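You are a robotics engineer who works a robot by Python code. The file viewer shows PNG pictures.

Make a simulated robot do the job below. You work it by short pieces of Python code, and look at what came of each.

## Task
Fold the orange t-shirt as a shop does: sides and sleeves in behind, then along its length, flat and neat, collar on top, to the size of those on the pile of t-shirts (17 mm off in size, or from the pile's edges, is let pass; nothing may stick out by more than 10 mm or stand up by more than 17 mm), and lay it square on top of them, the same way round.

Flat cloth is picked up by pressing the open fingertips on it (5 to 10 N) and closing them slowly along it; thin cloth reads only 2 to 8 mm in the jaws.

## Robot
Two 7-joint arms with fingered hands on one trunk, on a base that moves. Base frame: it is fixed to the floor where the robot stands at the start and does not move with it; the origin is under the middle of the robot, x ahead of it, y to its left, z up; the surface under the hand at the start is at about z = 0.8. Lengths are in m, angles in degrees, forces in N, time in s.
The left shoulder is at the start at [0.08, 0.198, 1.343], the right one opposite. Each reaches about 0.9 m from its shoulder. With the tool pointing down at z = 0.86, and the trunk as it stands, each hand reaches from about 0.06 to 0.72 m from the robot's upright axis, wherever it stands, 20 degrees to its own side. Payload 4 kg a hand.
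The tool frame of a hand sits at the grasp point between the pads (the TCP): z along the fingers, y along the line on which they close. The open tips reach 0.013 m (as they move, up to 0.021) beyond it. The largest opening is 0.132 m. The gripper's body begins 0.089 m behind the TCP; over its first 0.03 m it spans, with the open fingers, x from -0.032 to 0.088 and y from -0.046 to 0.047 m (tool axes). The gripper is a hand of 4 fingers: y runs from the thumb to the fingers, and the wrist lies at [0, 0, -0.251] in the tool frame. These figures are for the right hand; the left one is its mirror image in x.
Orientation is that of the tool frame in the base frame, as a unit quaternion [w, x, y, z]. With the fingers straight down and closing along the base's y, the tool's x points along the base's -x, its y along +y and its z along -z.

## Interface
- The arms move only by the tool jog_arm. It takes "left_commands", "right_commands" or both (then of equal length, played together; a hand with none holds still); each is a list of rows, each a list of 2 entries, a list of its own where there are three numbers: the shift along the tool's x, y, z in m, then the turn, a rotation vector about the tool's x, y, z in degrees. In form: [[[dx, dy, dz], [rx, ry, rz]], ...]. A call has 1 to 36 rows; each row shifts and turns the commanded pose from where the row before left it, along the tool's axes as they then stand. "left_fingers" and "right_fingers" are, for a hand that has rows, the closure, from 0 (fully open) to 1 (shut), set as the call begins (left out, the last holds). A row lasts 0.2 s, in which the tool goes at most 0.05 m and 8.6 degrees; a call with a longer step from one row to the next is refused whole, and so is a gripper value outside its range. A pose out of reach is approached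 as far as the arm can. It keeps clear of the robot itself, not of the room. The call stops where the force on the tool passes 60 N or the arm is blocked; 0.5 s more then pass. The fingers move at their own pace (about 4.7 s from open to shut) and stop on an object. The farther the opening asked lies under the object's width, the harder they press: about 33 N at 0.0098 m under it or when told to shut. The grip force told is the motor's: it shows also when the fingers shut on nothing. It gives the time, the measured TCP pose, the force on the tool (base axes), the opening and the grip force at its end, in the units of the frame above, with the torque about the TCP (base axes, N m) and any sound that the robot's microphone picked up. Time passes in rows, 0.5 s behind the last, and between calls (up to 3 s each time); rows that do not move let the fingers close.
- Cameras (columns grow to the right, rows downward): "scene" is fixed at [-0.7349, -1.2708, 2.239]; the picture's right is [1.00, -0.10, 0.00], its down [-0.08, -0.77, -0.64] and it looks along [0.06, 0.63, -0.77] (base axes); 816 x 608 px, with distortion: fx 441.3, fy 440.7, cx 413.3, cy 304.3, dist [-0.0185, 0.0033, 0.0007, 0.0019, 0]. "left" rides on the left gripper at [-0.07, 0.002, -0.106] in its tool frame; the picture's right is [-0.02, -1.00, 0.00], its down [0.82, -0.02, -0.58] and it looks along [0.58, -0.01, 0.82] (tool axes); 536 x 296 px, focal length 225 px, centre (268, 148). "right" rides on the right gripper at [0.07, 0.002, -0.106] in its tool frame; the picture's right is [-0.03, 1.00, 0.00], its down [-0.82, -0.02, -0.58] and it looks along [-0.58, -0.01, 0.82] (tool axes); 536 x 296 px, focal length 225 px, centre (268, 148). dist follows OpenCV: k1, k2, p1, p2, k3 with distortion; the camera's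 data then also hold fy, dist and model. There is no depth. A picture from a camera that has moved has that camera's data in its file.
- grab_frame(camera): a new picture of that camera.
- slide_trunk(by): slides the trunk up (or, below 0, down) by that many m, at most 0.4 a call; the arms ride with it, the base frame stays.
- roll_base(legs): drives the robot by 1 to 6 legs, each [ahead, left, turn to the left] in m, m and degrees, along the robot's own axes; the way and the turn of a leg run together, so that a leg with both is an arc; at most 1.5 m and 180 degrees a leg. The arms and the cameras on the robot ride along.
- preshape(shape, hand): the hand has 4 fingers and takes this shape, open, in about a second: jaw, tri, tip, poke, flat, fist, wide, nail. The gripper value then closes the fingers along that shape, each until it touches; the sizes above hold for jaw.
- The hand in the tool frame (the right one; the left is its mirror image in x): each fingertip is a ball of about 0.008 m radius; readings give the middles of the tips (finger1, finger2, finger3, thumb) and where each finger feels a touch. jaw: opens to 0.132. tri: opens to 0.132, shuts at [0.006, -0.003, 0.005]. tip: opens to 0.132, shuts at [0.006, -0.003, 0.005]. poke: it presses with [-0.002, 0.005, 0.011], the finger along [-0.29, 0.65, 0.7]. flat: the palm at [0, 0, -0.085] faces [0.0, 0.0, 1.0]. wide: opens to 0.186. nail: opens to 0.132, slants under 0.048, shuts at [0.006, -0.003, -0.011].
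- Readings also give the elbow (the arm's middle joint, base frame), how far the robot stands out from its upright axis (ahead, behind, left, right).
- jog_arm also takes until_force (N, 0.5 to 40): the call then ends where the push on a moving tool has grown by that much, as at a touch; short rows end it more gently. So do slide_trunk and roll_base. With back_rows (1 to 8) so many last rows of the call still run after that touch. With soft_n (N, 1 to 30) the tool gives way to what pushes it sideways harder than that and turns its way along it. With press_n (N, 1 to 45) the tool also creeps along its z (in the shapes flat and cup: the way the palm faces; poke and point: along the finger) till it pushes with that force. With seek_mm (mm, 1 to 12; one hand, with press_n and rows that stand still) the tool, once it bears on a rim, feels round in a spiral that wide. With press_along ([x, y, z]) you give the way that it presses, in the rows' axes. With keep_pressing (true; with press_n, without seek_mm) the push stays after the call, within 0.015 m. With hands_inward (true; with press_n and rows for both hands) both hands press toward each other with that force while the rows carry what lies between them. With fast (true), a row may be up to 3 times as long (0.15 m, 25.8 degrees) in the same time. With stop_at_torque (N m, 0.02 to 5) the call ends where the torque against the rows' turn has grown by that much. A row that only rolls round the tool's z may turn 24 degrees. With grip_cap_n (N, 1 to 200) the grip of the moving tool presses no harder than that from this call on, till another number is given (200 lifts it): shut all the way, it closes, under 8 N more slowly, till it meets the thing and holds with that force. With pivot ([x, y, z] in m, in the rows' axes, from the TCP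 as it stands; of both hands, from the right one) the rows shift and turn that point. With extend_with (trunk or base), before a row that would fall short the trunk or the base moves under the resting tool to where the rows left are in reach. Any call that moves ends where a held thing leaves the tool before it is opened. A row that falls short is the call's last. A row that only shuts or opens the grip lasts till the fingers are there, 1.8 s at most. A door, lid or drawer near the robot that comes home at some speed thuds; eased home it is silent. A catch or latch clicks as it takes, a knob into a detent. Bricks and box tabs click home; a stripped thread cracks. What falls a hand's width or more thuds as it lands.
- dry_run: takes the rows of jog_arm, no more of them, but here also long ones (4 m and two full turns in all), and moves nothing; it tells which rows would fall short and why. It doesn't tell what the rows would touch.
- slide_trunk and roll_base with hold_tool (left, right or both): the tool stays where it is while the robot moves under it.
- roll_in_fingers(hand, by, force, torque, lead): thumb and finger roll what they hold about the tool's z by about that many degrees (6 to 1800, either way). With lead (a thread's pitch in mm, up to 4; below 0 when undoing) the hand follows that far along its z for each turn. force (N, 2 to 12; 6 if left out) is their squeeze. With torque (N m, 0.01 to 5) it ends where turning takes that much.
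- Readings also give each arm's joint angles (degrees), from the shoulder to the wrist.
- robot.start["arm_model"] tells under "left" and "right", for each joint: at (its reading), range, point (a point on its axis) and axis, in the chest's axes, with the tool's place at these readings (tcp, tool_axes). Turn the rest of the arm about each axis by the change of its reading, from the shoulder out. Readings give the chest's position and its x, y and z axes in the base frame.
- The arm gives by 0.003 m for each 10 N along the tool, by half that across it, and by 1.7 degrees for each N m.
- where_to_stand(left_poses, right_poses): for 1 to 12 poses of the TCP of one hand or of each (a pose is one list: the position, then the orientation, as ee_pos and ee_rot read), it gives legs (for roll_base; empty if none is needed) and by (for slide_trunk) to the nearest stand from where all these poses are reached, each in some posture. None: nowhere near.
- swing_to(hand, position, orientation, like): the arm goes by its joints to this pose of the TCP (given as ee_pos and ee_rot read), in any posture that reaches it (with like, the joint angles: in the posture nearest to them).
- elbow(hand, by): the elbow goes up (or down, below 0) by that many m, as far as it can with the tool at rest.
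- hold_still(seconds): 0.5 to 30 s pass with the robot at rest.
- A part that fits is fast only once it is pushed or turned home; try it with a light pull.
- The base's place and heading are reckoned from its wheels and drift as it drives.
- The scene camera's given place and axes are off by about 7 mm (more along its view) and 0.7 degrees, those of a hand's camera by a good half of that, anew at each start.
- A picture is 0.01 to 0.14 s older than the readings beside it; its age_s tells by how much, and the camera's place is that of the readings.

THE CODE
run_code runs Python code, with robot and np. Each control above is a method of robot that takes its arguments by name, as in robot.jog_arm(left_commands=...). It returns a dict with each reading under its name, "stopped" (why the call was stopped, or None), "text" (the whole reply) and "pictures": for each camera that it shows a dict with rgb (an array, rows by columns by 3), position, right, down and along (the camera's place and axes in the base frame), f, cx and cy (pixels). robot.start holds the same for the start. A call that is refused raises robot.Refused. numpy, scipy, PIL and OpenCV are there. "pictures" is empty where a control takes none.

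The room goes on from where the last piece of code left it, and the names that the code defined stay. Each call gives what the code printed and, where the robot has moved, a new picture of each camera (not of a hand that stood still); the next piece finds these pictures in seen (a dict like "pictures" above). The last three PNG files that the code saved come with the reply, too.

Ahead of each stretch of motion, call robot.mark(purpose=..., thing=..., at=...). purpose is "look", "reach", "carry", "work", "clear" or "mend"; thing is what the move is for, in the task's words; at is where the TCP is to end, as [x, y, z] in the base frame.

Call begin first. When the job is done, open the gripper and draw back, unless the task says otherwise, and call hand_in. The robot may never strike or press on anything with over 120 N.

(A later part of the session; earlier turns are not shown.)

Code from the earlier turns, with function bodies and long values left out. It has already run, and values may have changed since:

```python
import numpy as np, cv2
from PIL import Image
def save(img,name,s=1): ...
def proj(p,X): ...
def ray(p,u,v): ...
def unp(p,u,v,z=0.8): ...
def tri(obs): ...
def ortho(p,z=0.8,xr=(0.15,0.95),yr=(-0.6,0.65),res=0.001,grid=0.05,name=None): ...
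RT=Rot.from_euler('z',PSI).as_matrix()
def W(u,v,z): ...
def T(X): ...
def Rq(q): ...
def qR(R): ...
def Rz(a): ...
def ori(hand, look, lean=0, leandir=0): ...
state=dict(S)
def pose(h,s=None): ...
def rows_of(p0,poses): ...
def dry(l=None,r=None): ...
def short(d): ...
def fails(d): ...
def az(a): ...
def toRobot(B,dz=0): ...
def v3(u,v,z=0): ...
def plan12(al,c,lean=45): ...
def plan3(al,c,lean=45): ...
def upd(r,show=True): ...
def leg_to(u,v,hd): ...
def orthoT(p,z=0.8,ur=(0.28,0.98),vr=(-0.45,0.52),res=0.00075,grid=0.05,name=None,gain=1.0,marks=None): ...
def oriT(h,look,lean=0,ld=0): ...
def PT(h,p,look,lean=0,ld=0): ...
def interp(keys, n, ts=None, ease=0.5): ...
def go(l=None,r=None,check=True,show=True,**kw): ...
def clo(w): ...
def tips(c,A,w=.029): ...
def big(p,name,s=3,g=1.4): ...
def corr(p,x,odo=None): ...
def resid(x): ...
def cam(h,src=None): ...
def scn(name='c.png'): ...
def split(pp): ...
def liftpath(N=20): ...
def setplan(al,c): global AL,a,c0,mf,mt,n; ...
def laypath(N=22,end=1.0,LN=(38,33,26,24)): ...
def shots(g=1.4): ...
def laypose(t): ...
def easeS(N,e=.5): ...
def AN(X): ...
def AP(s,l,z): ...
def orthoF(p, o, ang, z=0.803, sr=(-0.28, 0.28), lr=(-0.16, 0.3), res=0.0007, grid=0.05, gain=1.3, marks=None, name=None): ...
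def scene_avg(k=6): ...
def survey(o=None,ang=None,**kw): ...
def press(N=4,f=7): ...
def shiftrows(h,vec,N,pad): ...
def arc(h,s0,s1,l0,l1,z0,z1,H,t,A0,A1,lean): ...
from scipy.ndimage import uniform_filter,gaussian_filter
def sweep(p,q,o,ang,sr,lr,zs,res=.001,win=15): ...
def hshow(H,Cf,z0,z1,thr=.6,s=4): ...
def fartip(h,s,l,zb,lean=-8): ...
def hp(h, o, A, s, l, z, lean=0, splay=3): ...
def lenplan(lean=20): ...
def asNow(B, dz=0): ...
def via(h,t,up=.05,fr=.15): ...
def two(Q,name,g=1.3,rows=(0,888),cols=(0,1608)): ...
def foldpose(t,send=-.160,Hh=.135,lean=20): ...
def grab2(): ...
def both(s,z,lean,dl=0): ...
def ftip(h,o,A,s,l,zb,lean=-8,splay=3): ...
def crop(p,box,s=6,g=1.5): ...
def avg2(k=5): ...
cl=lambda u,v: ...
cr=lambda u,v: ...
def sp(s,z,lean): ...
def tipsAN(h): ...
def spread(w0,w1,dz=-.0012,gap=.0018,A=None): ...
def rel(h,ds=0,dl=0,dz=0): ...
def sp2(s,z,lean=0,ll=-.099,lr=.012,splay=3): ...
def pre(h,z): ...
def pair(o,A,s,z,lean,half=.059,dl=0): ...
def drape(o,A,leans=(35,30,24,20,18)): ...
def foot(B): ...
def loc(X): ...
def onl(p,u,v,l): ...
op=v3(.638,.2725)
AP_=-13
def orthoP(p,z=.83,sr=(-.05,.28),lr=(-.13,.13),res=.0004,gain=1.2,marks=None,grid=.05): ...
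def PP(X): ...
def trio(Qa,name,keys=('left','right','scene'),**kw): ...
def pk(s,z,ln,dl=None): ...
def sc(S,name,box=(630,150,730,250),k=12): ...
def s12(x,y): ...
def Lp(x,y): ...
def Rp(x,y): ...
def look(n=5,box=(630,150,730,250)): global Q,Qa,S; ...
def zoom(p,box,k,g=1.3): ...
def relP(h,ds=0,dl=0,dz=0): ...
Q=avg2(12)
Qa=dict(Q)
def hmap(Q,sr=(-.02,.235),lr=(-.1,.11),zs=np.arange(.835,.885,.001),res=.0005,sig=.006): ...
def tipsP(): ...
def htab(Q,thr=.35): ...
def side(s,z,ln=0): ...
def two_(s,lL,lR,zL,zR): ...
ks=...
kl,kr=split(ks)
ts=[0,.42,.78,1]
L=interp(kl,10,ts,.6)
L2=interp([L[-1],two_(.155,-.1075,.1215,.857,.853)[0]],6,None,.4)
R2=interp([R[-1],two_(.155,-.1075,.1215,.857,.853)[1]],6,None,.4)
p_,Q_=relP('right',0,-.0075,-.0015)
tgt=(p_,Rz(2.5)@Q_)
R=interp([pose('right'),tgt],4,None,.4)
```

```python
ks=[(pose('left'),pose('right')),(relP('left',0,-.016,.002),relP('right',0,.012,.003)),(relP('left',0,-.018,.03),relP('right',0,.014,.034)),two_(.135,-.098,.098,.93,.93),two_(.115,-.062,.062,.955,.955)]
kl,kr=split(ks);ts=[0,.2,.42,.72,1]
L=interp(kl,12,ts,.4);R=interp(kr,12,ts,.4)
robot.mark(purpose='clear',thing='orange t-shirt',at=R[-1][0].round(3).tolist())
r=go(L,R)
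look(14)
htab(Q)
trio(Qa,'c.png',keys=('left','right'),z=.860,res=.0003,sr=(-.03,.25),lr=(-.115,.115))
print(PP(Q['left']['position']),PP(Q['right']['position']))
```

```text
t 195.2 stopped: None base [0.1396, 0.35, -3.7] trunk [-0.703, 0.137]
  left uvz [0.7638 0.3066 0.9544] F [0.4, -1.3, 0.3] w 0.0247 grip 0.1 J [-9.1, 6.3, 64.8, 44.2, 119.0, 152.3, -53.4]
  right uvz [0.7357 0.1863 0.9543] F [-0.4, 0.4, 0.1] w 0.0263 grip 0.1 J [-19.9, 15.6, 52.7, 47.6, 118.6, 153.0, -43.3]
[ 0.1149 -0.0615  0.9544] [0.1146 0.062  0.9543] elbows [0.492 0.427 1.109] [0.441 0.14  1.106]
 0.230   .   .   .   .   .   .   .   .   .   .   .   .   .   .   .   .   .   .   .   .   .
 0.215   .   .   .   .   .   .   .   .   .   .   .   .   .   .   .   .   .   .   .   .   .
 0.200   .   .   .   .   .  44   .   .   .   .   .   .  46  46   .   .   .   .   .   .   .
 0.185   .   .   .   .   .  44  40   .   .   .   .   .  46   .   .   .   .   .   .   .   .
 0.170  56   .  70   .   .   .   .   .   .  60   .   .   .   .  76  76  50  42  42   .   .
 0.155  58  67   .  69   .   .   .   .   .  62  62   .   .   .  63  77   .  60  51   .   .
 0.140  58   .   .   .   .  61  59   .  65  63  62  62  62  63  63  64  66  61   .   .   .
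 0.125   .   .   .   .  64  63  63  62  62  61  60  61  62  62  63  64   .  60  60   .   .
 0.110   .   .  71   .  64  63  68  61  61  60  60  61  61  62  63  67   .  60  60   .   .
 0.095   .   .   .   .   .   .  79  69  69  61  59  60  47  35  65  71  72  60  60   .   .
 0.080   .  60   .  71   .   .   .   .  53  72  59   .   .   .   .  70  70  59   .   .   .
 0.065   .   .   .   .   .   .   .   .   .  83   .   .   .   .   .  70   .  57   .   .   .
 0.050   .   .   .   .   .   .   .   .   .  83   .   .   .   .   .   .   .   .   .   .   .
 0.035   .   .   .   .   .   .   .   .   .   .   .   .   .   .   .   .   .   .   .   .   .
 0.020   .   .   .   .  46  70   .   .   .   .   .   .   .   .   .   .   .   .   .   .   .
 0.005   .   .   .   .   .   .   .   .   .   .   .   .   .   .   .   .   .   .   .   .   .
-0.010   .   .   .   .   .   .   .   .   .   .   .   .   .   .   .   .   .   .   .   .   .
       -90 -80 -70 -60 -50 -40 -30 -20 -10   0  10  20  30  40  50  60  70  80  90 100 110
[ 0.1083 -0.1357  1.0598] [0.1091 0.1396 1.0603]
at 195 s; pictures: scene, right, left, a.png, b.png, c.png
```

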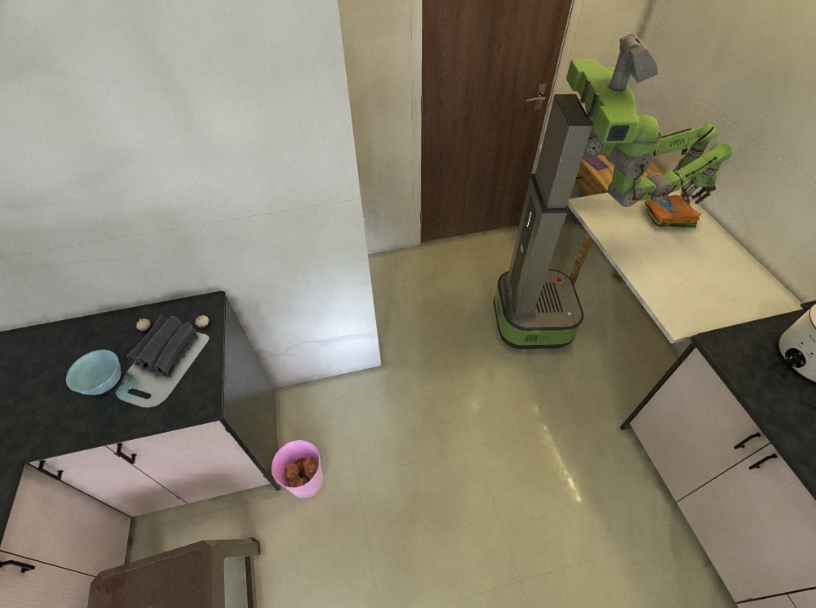

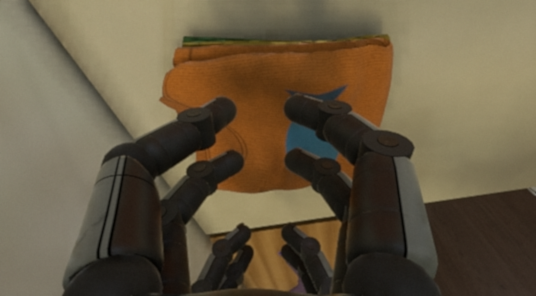

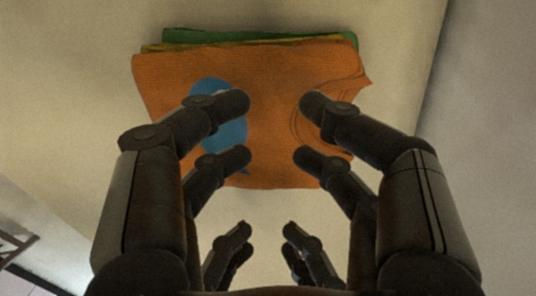

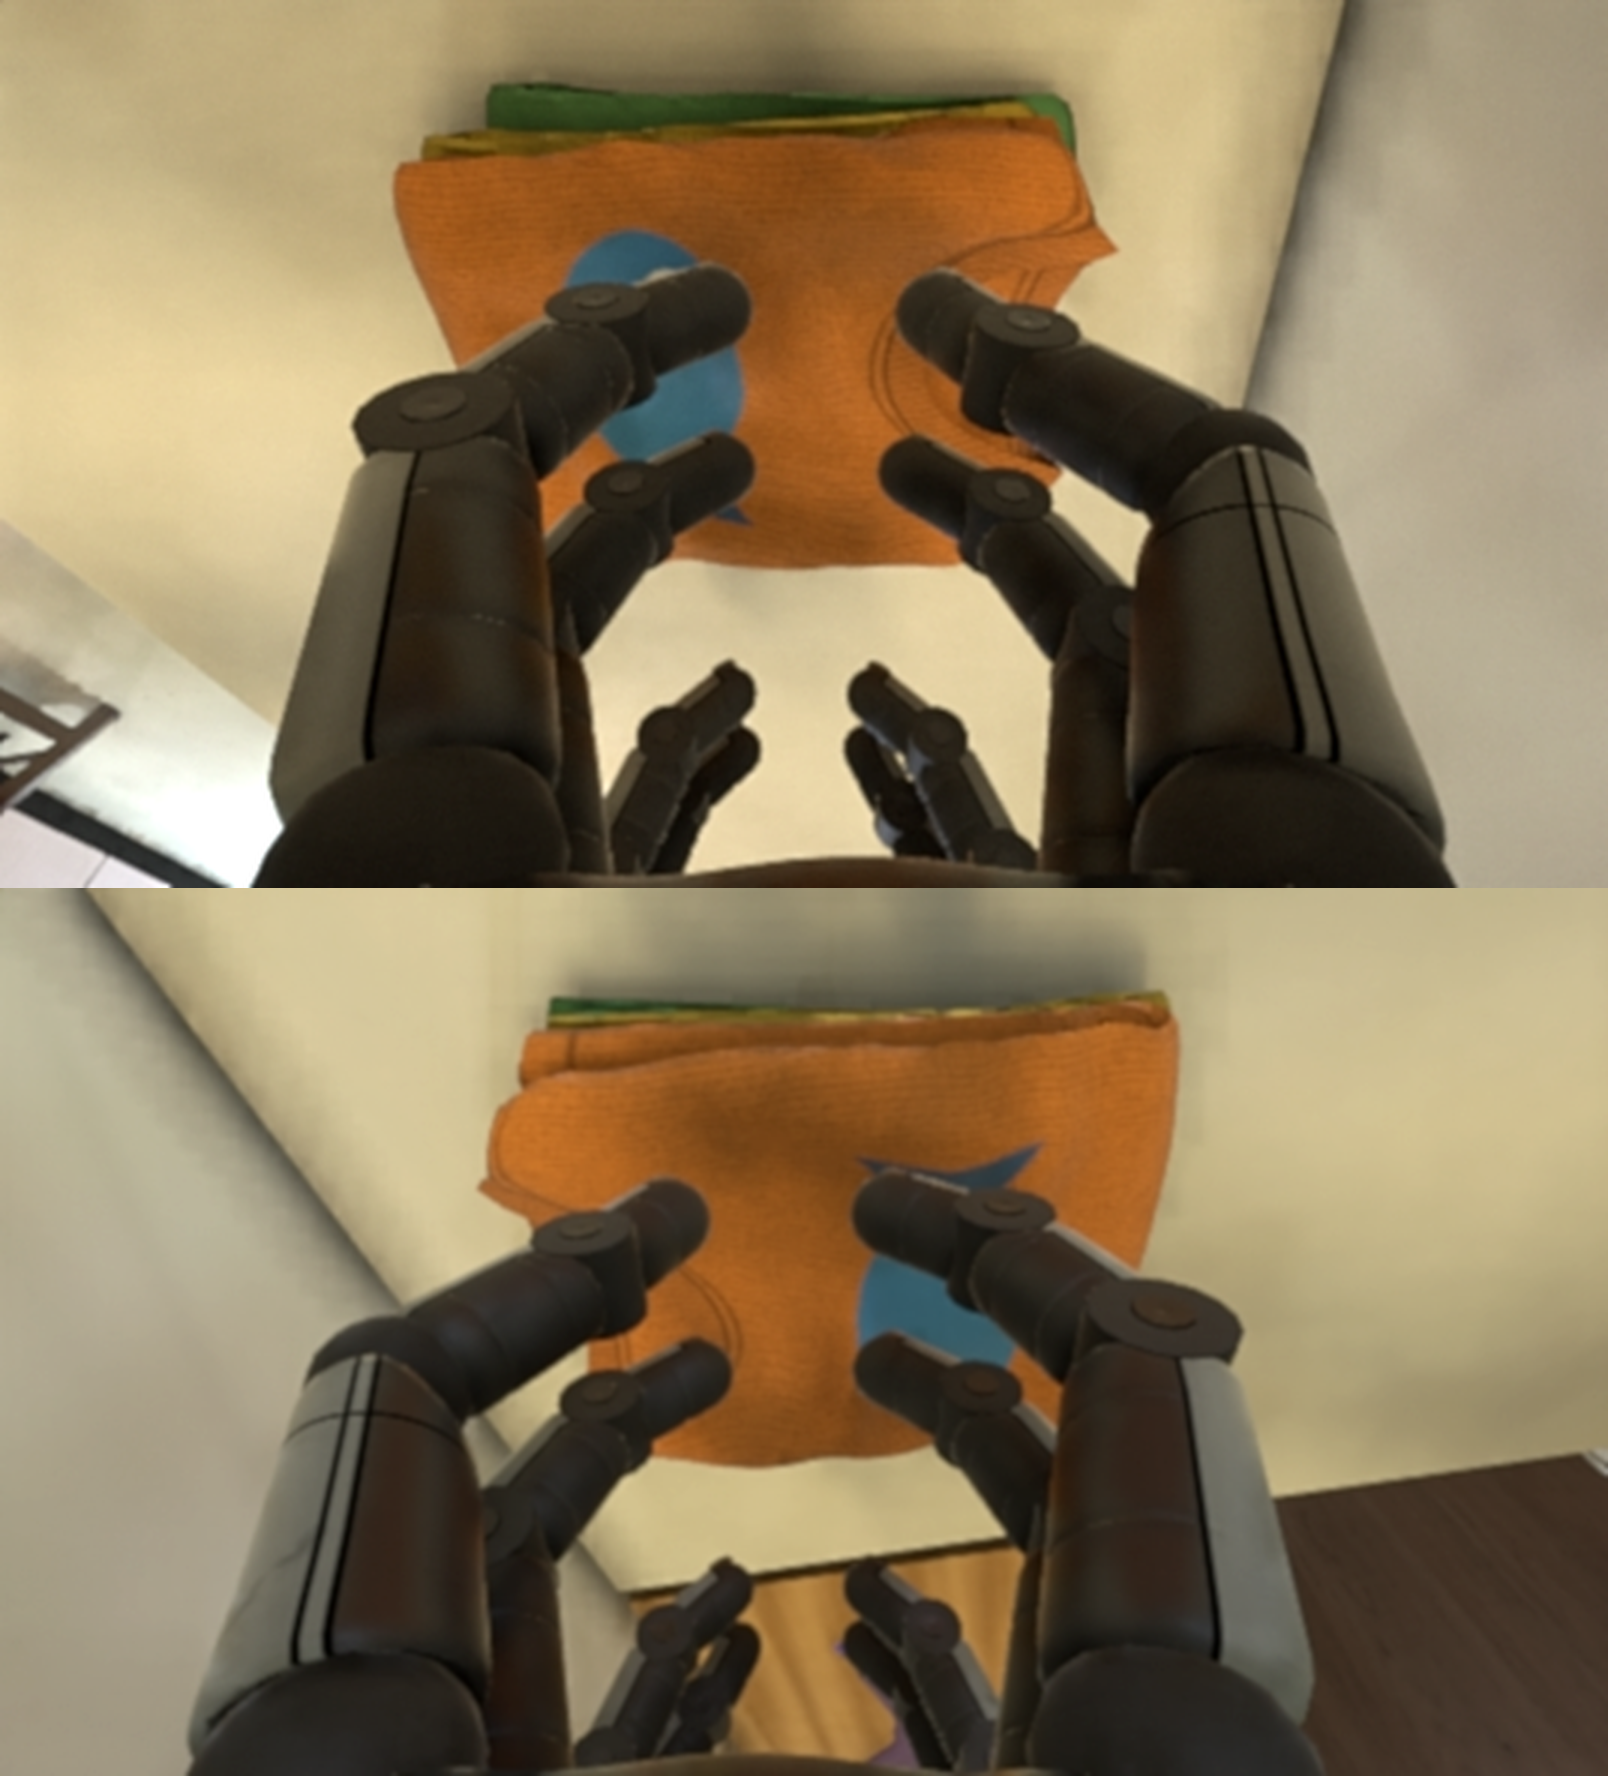

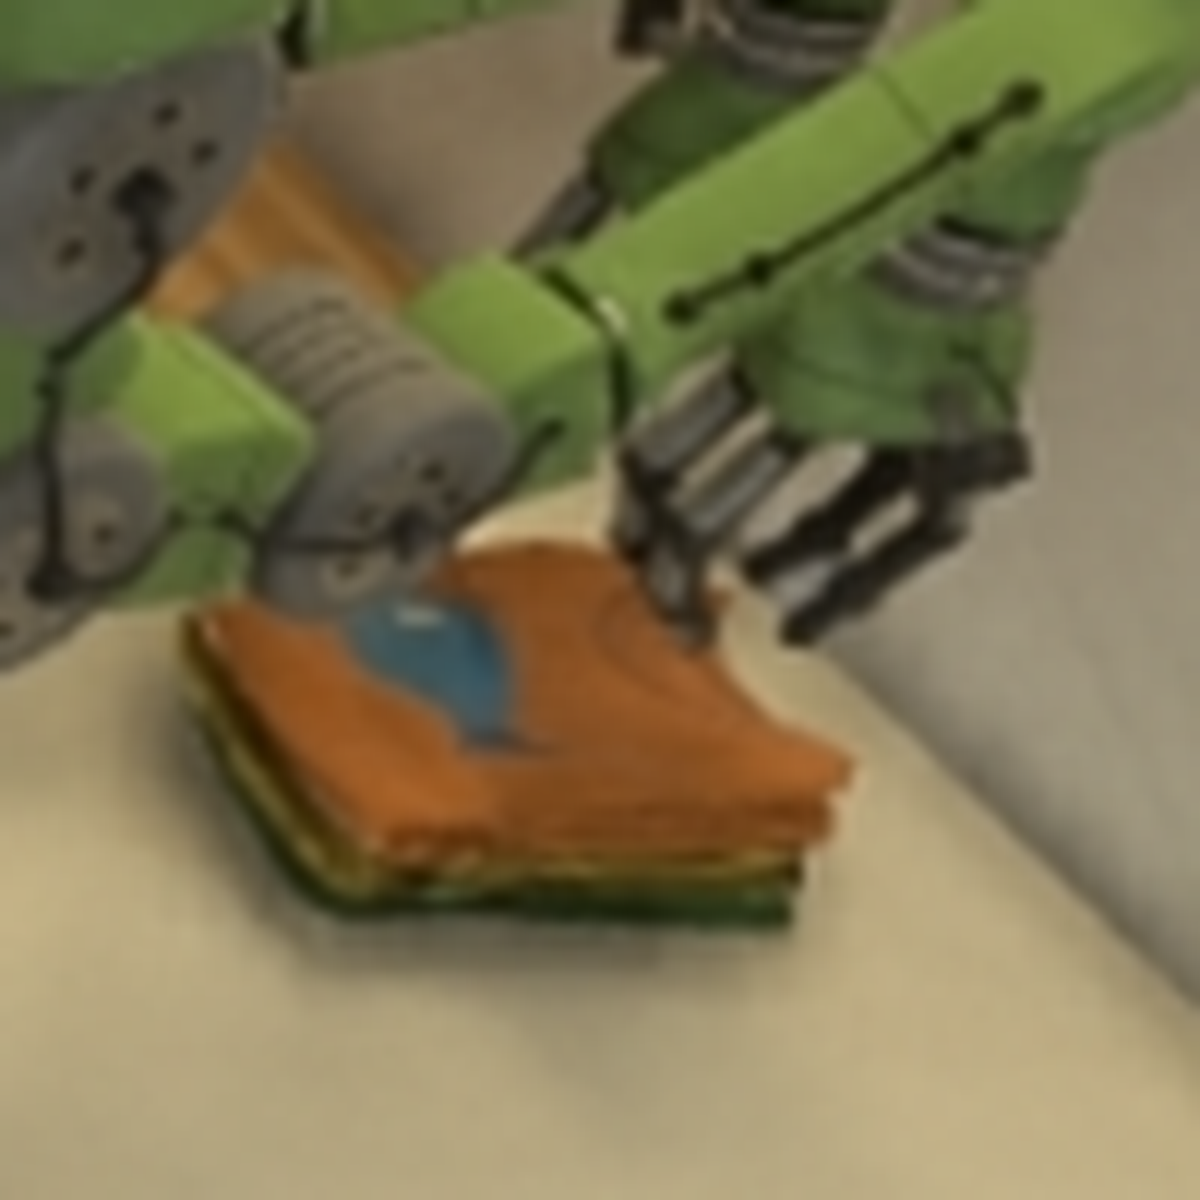

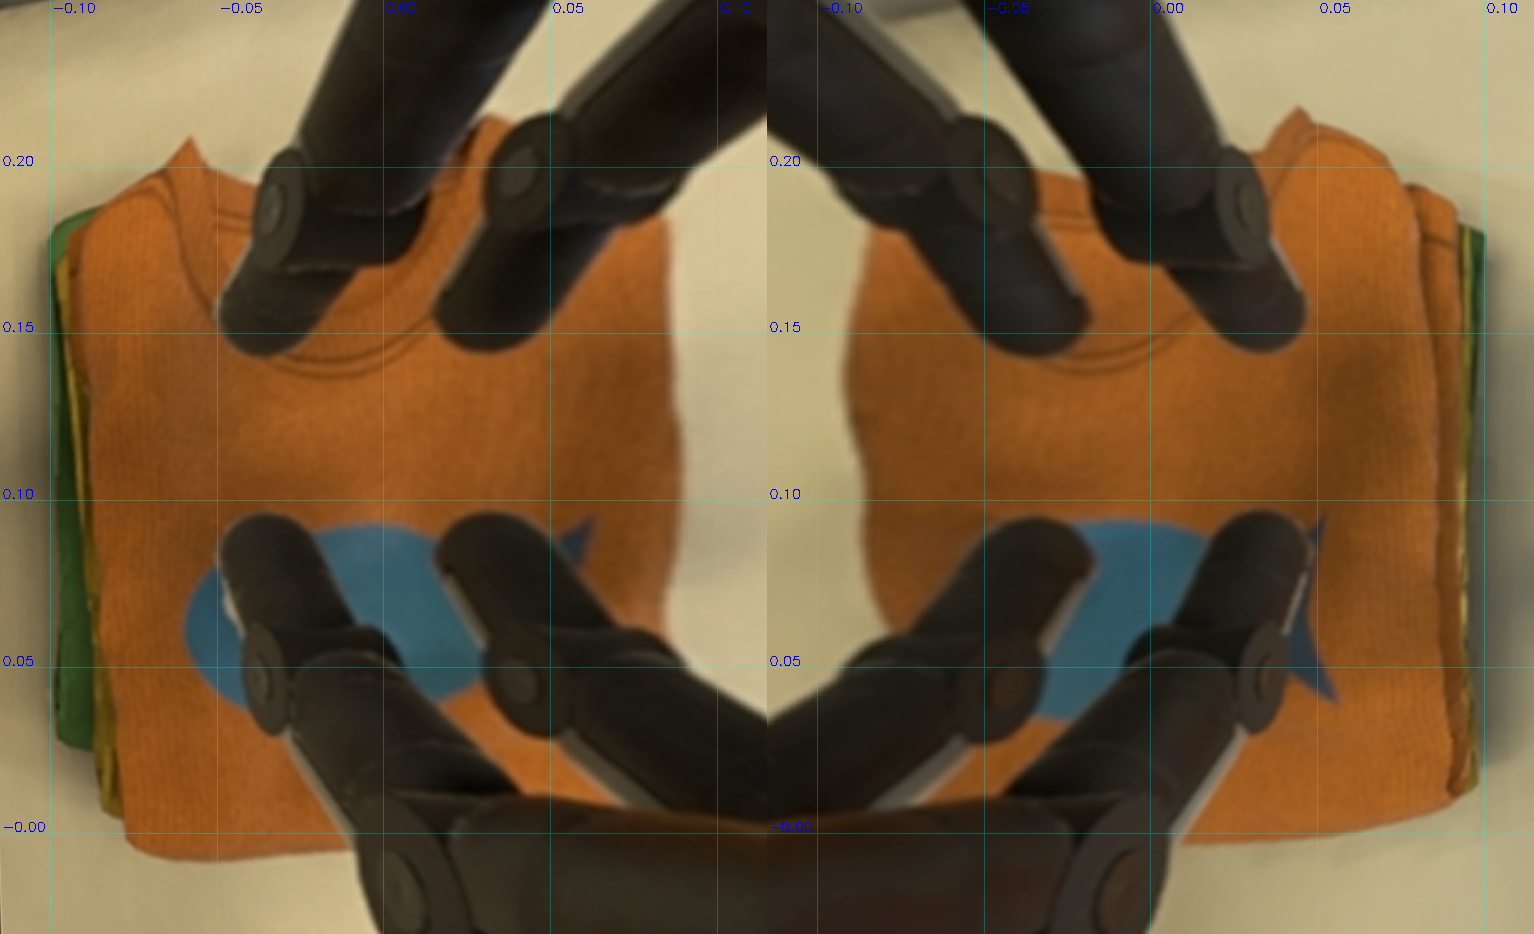

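```python
kl,kr=split([(pose('left'),pose('right')),two_(.105,-.064,.064,.97,.97)])
L=interp(kl,8,None,.5);R=interp(kr,8,None,.5)
robot.mark(purpose='clear',thing='orange t-shirt',at=R[-1][0].round(3).tolist())
r=go(L,R,left_fingers=0,right_fingers=0)
```

```text
t 197.3 stopped: None base [0.1396, 0.35, -3.7] trunk [-0.703, 0.137]
  left uvz [0.755  0.3113 0.9702] F [-0.1, -1.3, -0.1] w 0.1321 grip 0.1 J [-8.7, 3.7, 71.1, 41.6, 116.3, 156.1, -57.1]
  right uvz [0.7257 0.1865 0.97  ] F [-1.0, 1.4, 0.9] w 0.131 grip 0.2 J [-19.9, 12.5, 59.1, 45.8, 115.4, 157.0, -46.3]
at 197 s; pictures: scene, right, left
```

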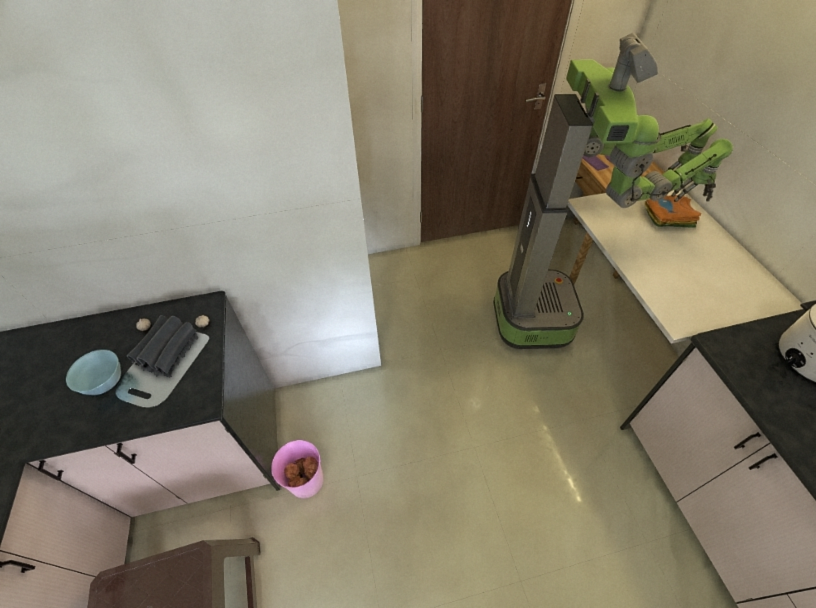

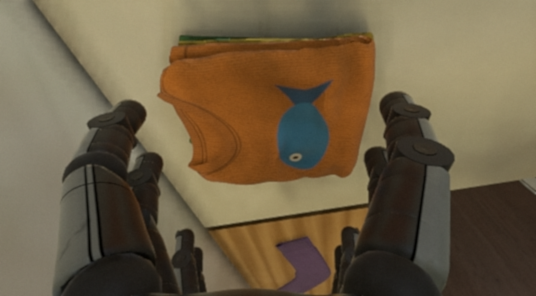

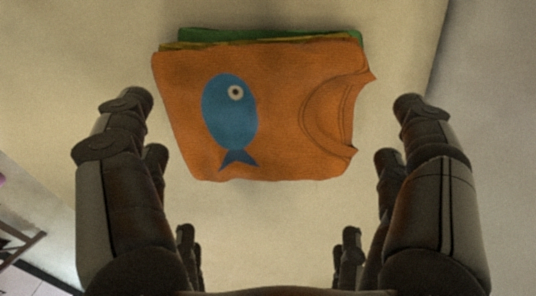

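```python
look(24)
Qv2=Qa
htab(Q,.3)
trio(Qa,'c.png',keys=('left','right'),z=.860,res=.0003,sr=(-.03,.25),lr=(-.115,.115))
print(PP(Q['left']['position']),PP(Q['right']['position']))
```

```text
[ 0.1053 -0.0641  0.9702] [0.1048 0.0641 0.97  ] elbows [0.485 0.431 1.12 ] [0.434 0.138 1.114]
 0.230   .   .   .   .   .   .   .   .   .   .   .   .   .   .   .   .   .   .   .   .   .
 0.215   .   .   .   .   .   .   .   .   .   .   .   .  44  45  39   .   .   .   .   .   .
 0.200   .   .   .  60  46  47  47  50  52  53  53  57  46  46  64  65   .   .   .   .   .
 0.185  35   .  64  74  74  47  44  54  53  52  53  45  63  64  64  69  70   .   .   .   .
 0.170   .   .  64  62  60  53  52  53  57  58  44  63  63  64  82  69  70  52  53   .   .
 0.155  47  47  62  60  60  59  58  59  61  62  62  62  63  65  66   .   .  49  49   .   .
 0.140  58  70  70  62  60  60  59  61  64  63  62  62  63  63  63  64  66  39  40   .   .
 0.125  58  69  69  68  64  63  63  62  63  62  61  61  62  62  62  64  66   .  49   .   .
 0.110   .  64  70  43   .  63  62  62  61  60  60  61  62  63  64  67   .  61  50   .   .
 0.095   .   .   .   .   .  71  70  71  64  61  60  61  62  64  64  68  70  56   .   .   .
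 0.080   .  62  62  62  63  64  71  67  35   .  59  60  62  63  68  70  73  40  41   .   .
 0.065   .  61  63  61  61  79  64  65  81  60  61  62  62  63  67  69  69  36  56   .   .
 0.050   .   .   .  66  62  69  72  74  66  62  62  63  70  69  70  71  68  68  57   .   .
 0.035   .   .   .  66  66  59  56  63  63  63  66  68  69  70  70  72  68  68  45   .   .
 0.020   .   .  64  70  70  69  45  62  64  63  63  60  61  62  64  65  60  60  59   .   .
 0.005   .   .  54  72  70  67  66  66  82  82  74  74  60  60  64  65  61  59   .   .   .
-0.010   .   .  36  54   .   .   .   .   .   .   .  46  45  35  48   .   .   .   .   .   .
       -90 -80 -70 -60 -50 -40 -30 -20 -10   0  10  20  30  40  50  60  70  80  90 100 110
[ 0.0997 -0.1392  1.0753] [0.0987 0.1423 1.0756]
at 197 s; pictures: a.png, b.png, c.png
```

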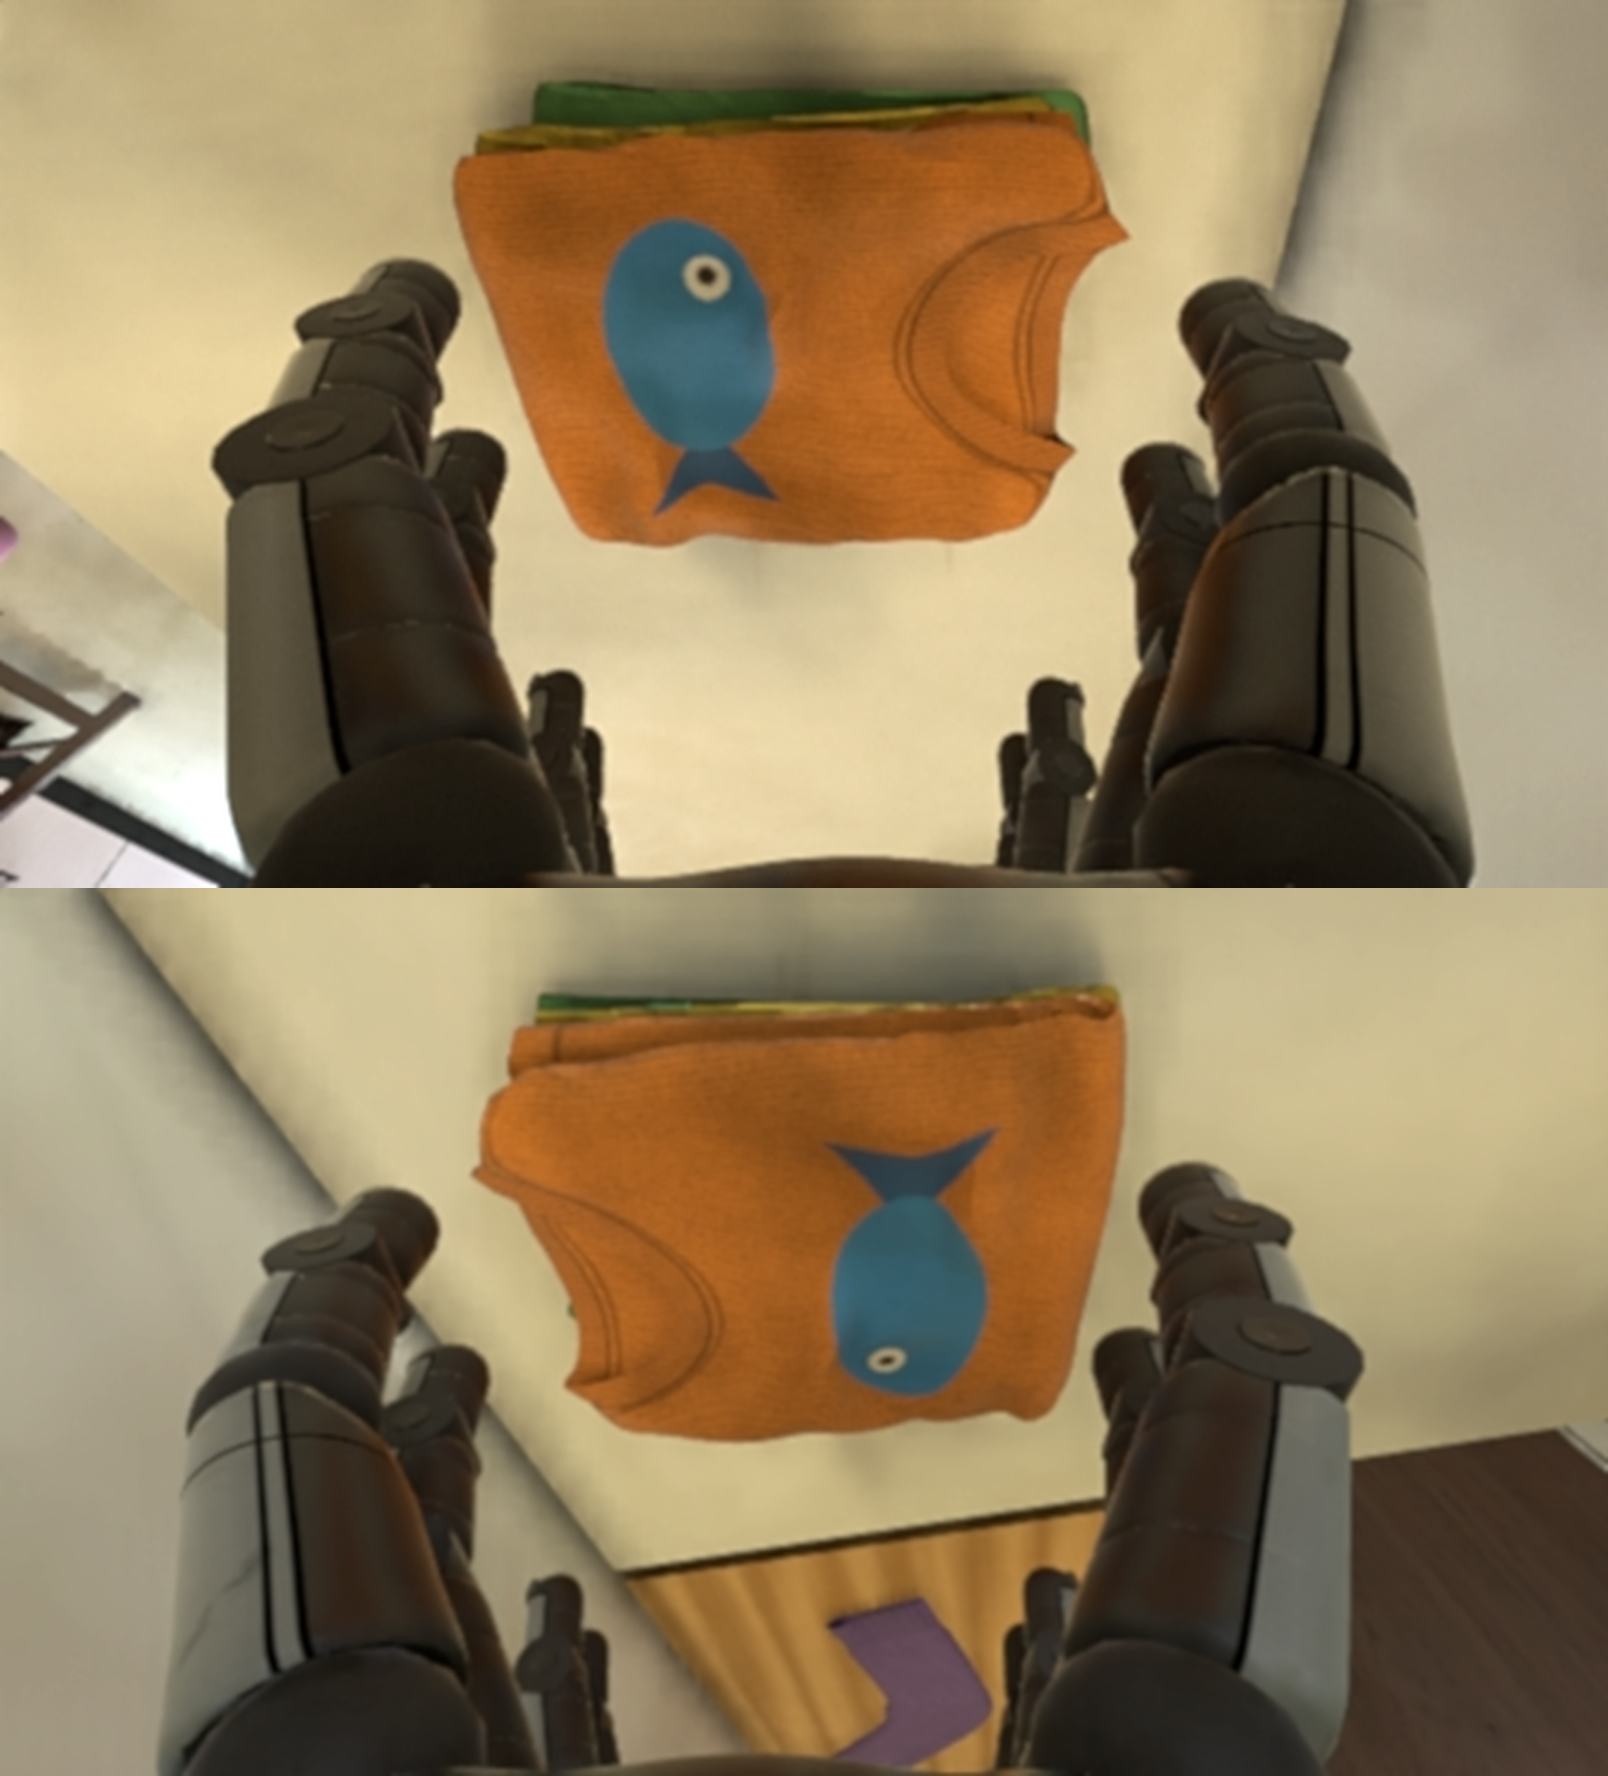

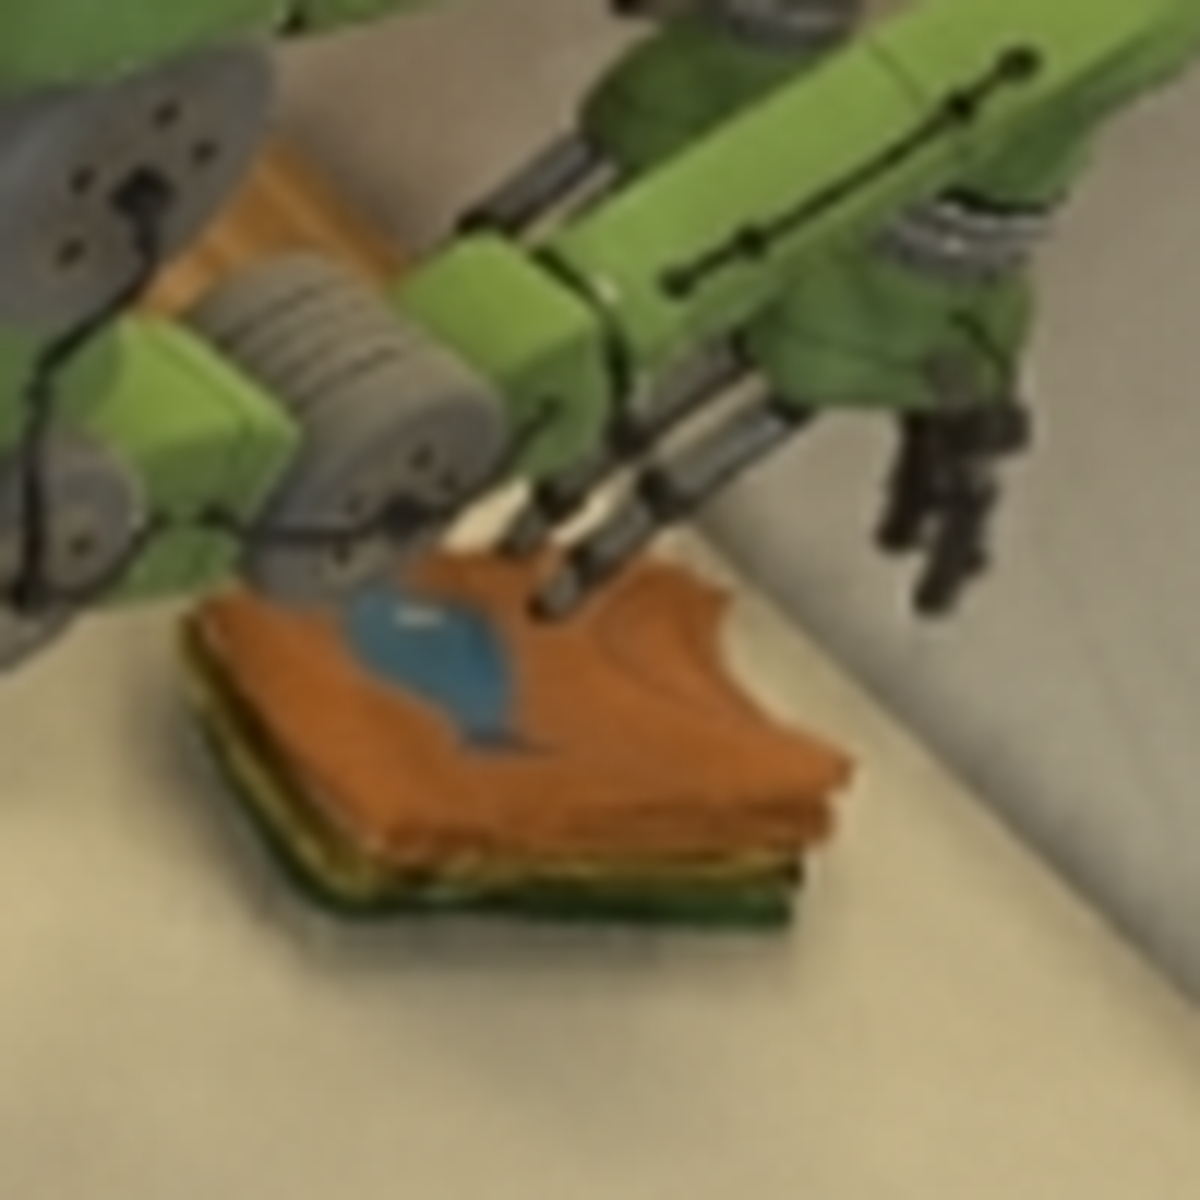

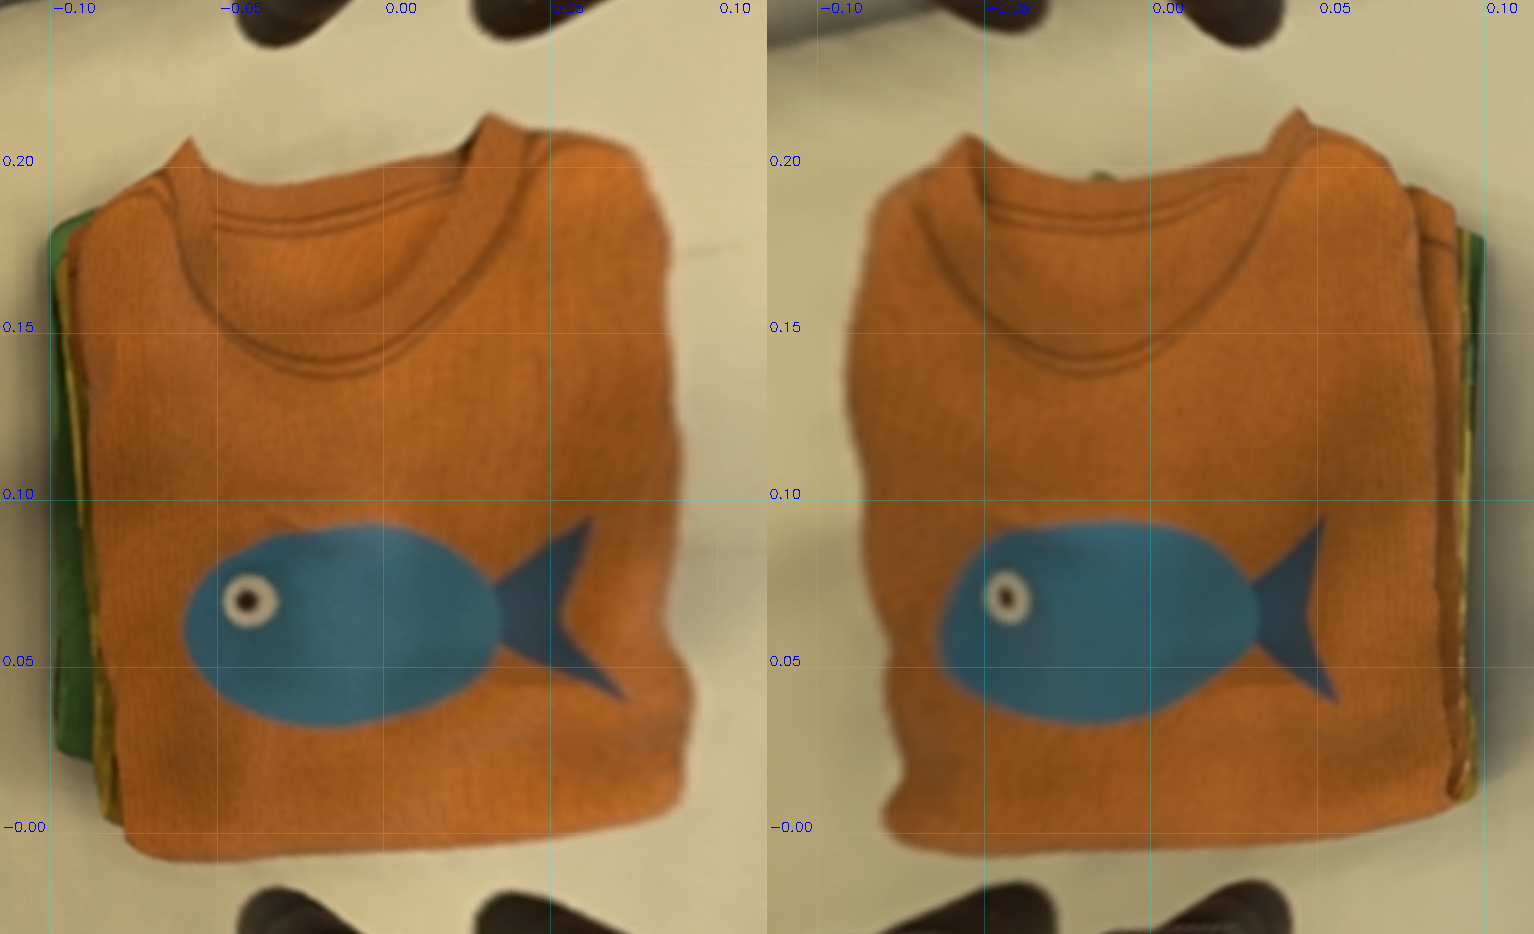

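```python
def hsgm(Q,sr=(-.015,.23),lr=(-.1,.1),zs=np.arange(.84,.886,.001),res=.0005,sig=.003,step=4,lam=.05):
    A=az(AP_);N=az(AP_-90);ss=np.arange(sr[1],sr[0],-res);ls=np.arange(lr[0],lr[1],res)
    SS,LL=np.meshgrid(ss,ls,indexing='ij');out=[];ok=[]
    def prep(c):
        rgb=c['rgb'].astype(np.float32);m=((rgb[...,0]>2*rgb[...,2])&(rgb[...,0]>60)&(rgb[...,0]>1.45*rgb[...,1]))|((rgb[...,2]>1.1*rgb[...,0])&(rgb[...,2]>38))
        m=cv2.morphologyEx(m.astype(np.uint8),cv2.MORPH_CLOSE,np.ones((5,5)));
        from scipy.ndimage import binary_fill_holes
        m=binary_fill_holes(m).astype(np.uint8);m0=m.astype(np.float32)
        m=cv2.erode(m,np.ones((3,3))).astype(np.float32)
        g=np.log(rgb[...,0]+rgb[...,1]+10);bl=lambda x,s:gaussian_filter(x*m,s)/(gaussian_filter(m,s)+1e-4)
        return np.clip(bl(g,.6)-bl(g,2.5),-.04,.04)*m,m,m0
    P=[prep(Q[h]) for h in('left','right')]
    for z in zs:
        X=(v3(op[0],op[1],z)+SS[...,None]*A+LL[...,None]*N)@RT.T;I=[];M=1;M0=1
        for c,(g,m,m0) in zip((Q['left'],Q['right']),P):
            uv=proj(c,X).astype(np.float32);rm=lambda x:cv2.remap(x,uv[...,0]-.5,uv[...,1]-.5,cv2.INTER_LINEAR)
            I.append(rm(g));M=M*rm(m);M0=M0*rm(m0)
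        f=lambda x:gaussian_filter(x*M,sig/res)
        c_=f(I[0]*I[1])/np.sqrt((f(I[0]**2)+2e-6)*(f(I[1]**2)+2e-6));out.append(c_[::step,::step]);ok.append(M0[::step,::step])
    out=np.array(out).transpose(1,2,0);ok=np.array(ok).transpose(1,2,0);C=1-out+(1-ok)*.5
    K=len(zs);D=np.abs(np.arange(K)[:,None]-np.arange(K)[None]);Pn=lam*D**1.5
    tot=np.zeros_like(C)
    for ax in(0,1):
        for rev in(0,1):
            c=np.moveaxis(C,ax,0);c=c[::-1] if rev else c;Lr=np.zeros_like(c);Lr[0]=c[0]
            for i in range(1,len(c)):
                pr=Lr[i-1];Lr[i]=c[i]+(pr[:,:,None]+Pn[None]).min(1)-pr.min(1,keepdims=True)
            Lr=Lr[::-1] if rev else Lr;tot+=np.moveaxis(Lr,0,ax)
    k=tot.argmin(2);g=lambda v:np.take_along_axis(v,k[...,None],2)[...,0]
    return zs[k],g(out),g(ok),ss[::step],ls[::step]
def showh(Q,name):
    H,Cf,ok,ss,ls=hsgm(Q);m=ok>.9
    print('median %.4f p90 %.4f p99 %.4f max %.4f'%(np.median(H[m]),np.percentile(H[m],90),np.percentile(H[m],99),H[m].max()))
    im=hshow(H,ok,.845,.88,thr=.9,s=9)
    for q in np.arange(0,.21,.05):
        y=int((ss[0]-q)/.002*9);cv2.line(im,(0,y),(im.shape[1],y),(255,255,255),1);cv2.putText(im,'%.2f'%q,(2,y-2),0,.5,(255,255,255),1)
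    for q in(-.05,0,.05):
        x=int((q-ls[0])/.002*9);cv2.line(im,(x,0),(x,im.shape[0]),(255,255,255),1)
    for i in range(3,len(ss),5):
        for j in range(3,len(ls),5):
            if m[i,j]: cv2.putText(im,'%d'%round((H[i,j]-.8)*1000),(j*9-6,i*9+8),0,.45,(0,0,0),1)
    Image.fromarray(im).save(name);return H,m,ss,ls
H,m,ss,ls=showh(Q,'a.png')
```

```text
median 0.8620 p90 0.8680 p99 0.8720 max 0.8790
at 197 s; pictures: a.png
```

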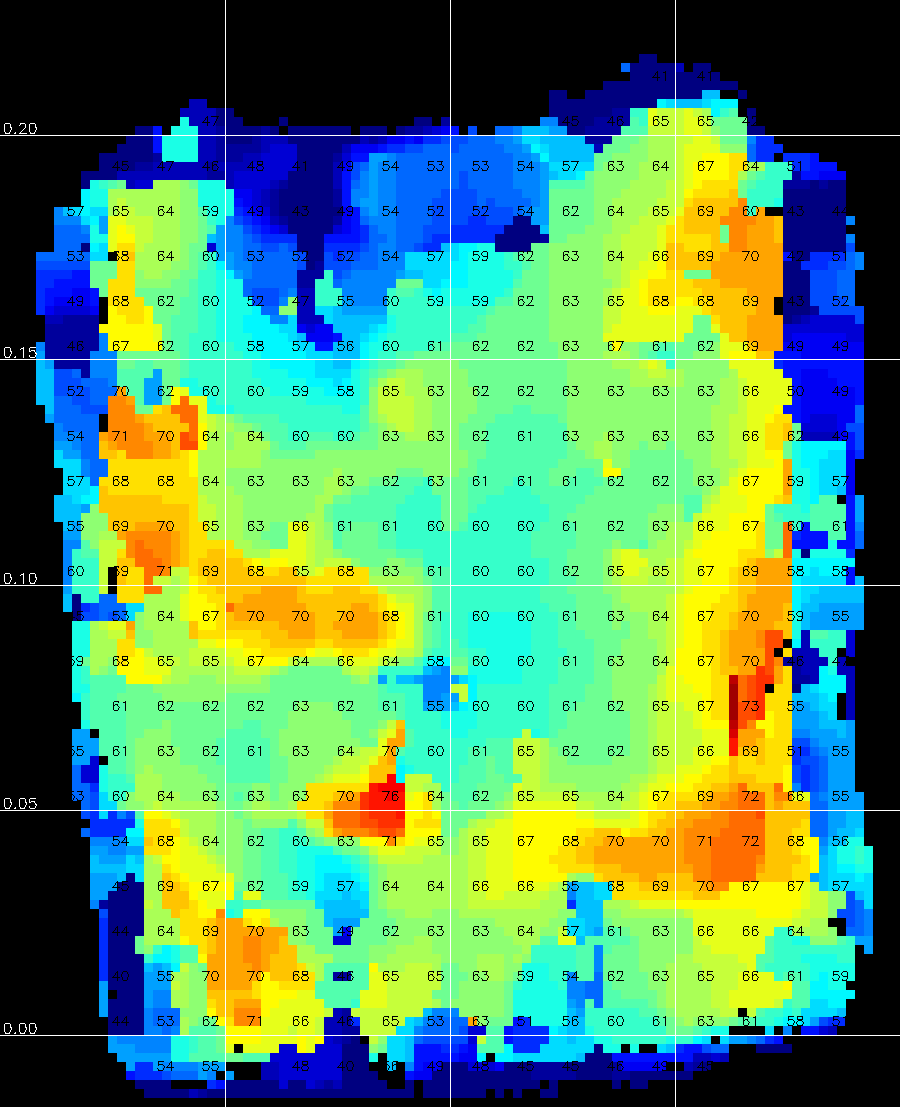

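```python
def bytips(h,near,far,z,splay=4):
    # outer tips of the open hand at near=(s,l), far=(s,l)
    near=np.array(near);far=np.array(far);d=far-near;yaw=-np.degrees(np.arctan2(d[1],d[0]));mid=(near+far)/2
    o=op+mid[0]*az(AP_)+mid[1]*az(AP_-90)
    return hp(h,o,AP_+yaw,0,(.018 if h=='left' else -.018),z,0,splay)
lA=lambda z,d=0:bytips('left',(.014,-.052),(.162,-.073+d),z)
rA=lambda z,d=0:bytips('right',(.035,.062),(.183,.063+d),z)
kl=[pose('left'),lA(.915),lA(.886),lA(.862,.003)];kr=[pose('right'),rA(.915),rA(.886),rA(.8635,.007)]
ts=[0,.38,.62,1]
L=interp(kl,11,ts,.5);R=interp(kr,11,ts,.5)
for h,P in(('left',L),('right',R)):
    p,Qm=P[-1];print(h,PP(p),[PP(p+Qm@np.array(t)).tolist() for t in state[h+'_fingertips']])
print(short(dry(L,R)))
```

```text
left [ 0.0902 -0.0431  0.862 ] [[0.0145, -0.051, 0.8553], [0.0194, -0.016, 0.8585], [0.166, -0.0343, 0.8587], [0.1614, -0.0693, 0.8541]]
right [0.11   0.048  0.8635] [[0.0346, 0.062, 0.8565], [0.0372, 0.0257, 0.8596], [0.1852, 0.0345, 0.8598], [0.1817, 0.0701, 0.8576]]
every row is in reach
at 197 s; pictures: scene
```

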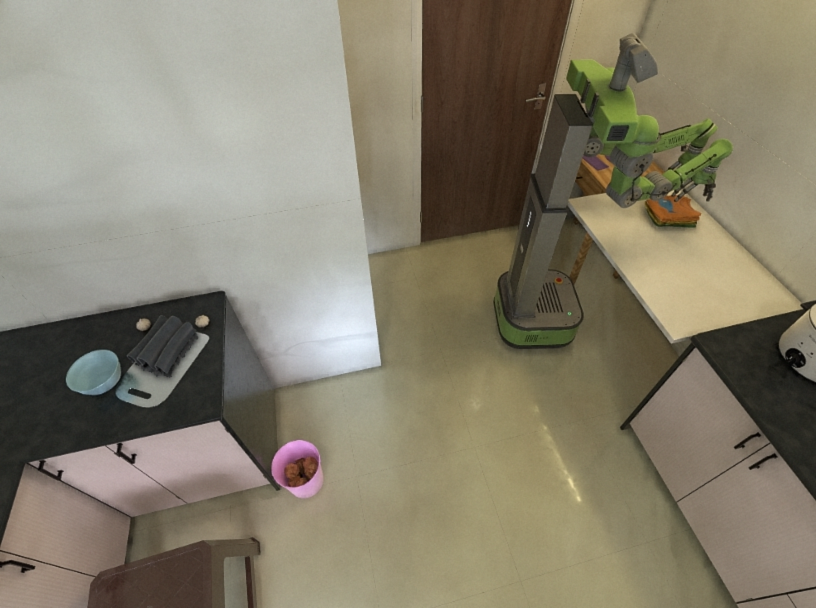

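```python
robot.mark(purpose='work',thing='orange t-shirt',at=R[-1][0].round(3).tolist())
r=go(L,R)
tipsP()
look(8)
```

```text
t 199.9 stopped: None base [0.1396, 0.35, -3.7] trunk [-0.706, 0.134]
  left uvz [0.7357 0.2938 0.8641] F [-0.3, -0.8, 5.9] w 0.1313 grip 0.1 J [-11.1, -2.1, 59.8, 48.3, 135.6, 132.0, -29.1]
  right uvz [0.7336 0.2017 0.8656] F [-0.8, 0.3, 5.0] w 0.1321 grip 0.0 J [-20.9, 15.6, 38.8, 52.6, 134.6, 133.6, -24.3]
left [[0.0131, -0.0506, 0.8568], [0.0198, -0.0153, 0.8604], [0.1663, -0.0343, 0.861], [0.1608, -0.0709, 0.8572]]
right [[0.0334, 0.0613, 0.8601], [0.0348, 0.0253, 0.8627], [0.1842, 0.0337, 0.8614], [0.1828, 0.0692, 0.8579]]
[ 0.0904 -0.0428  0.8641] [0.1091 0.0475 0.8656] elbows [0.458 0.435 1.066] [0.428 0.142 1.063]
at 200 s; pictures: scene, right, left, a.png, b.png
```

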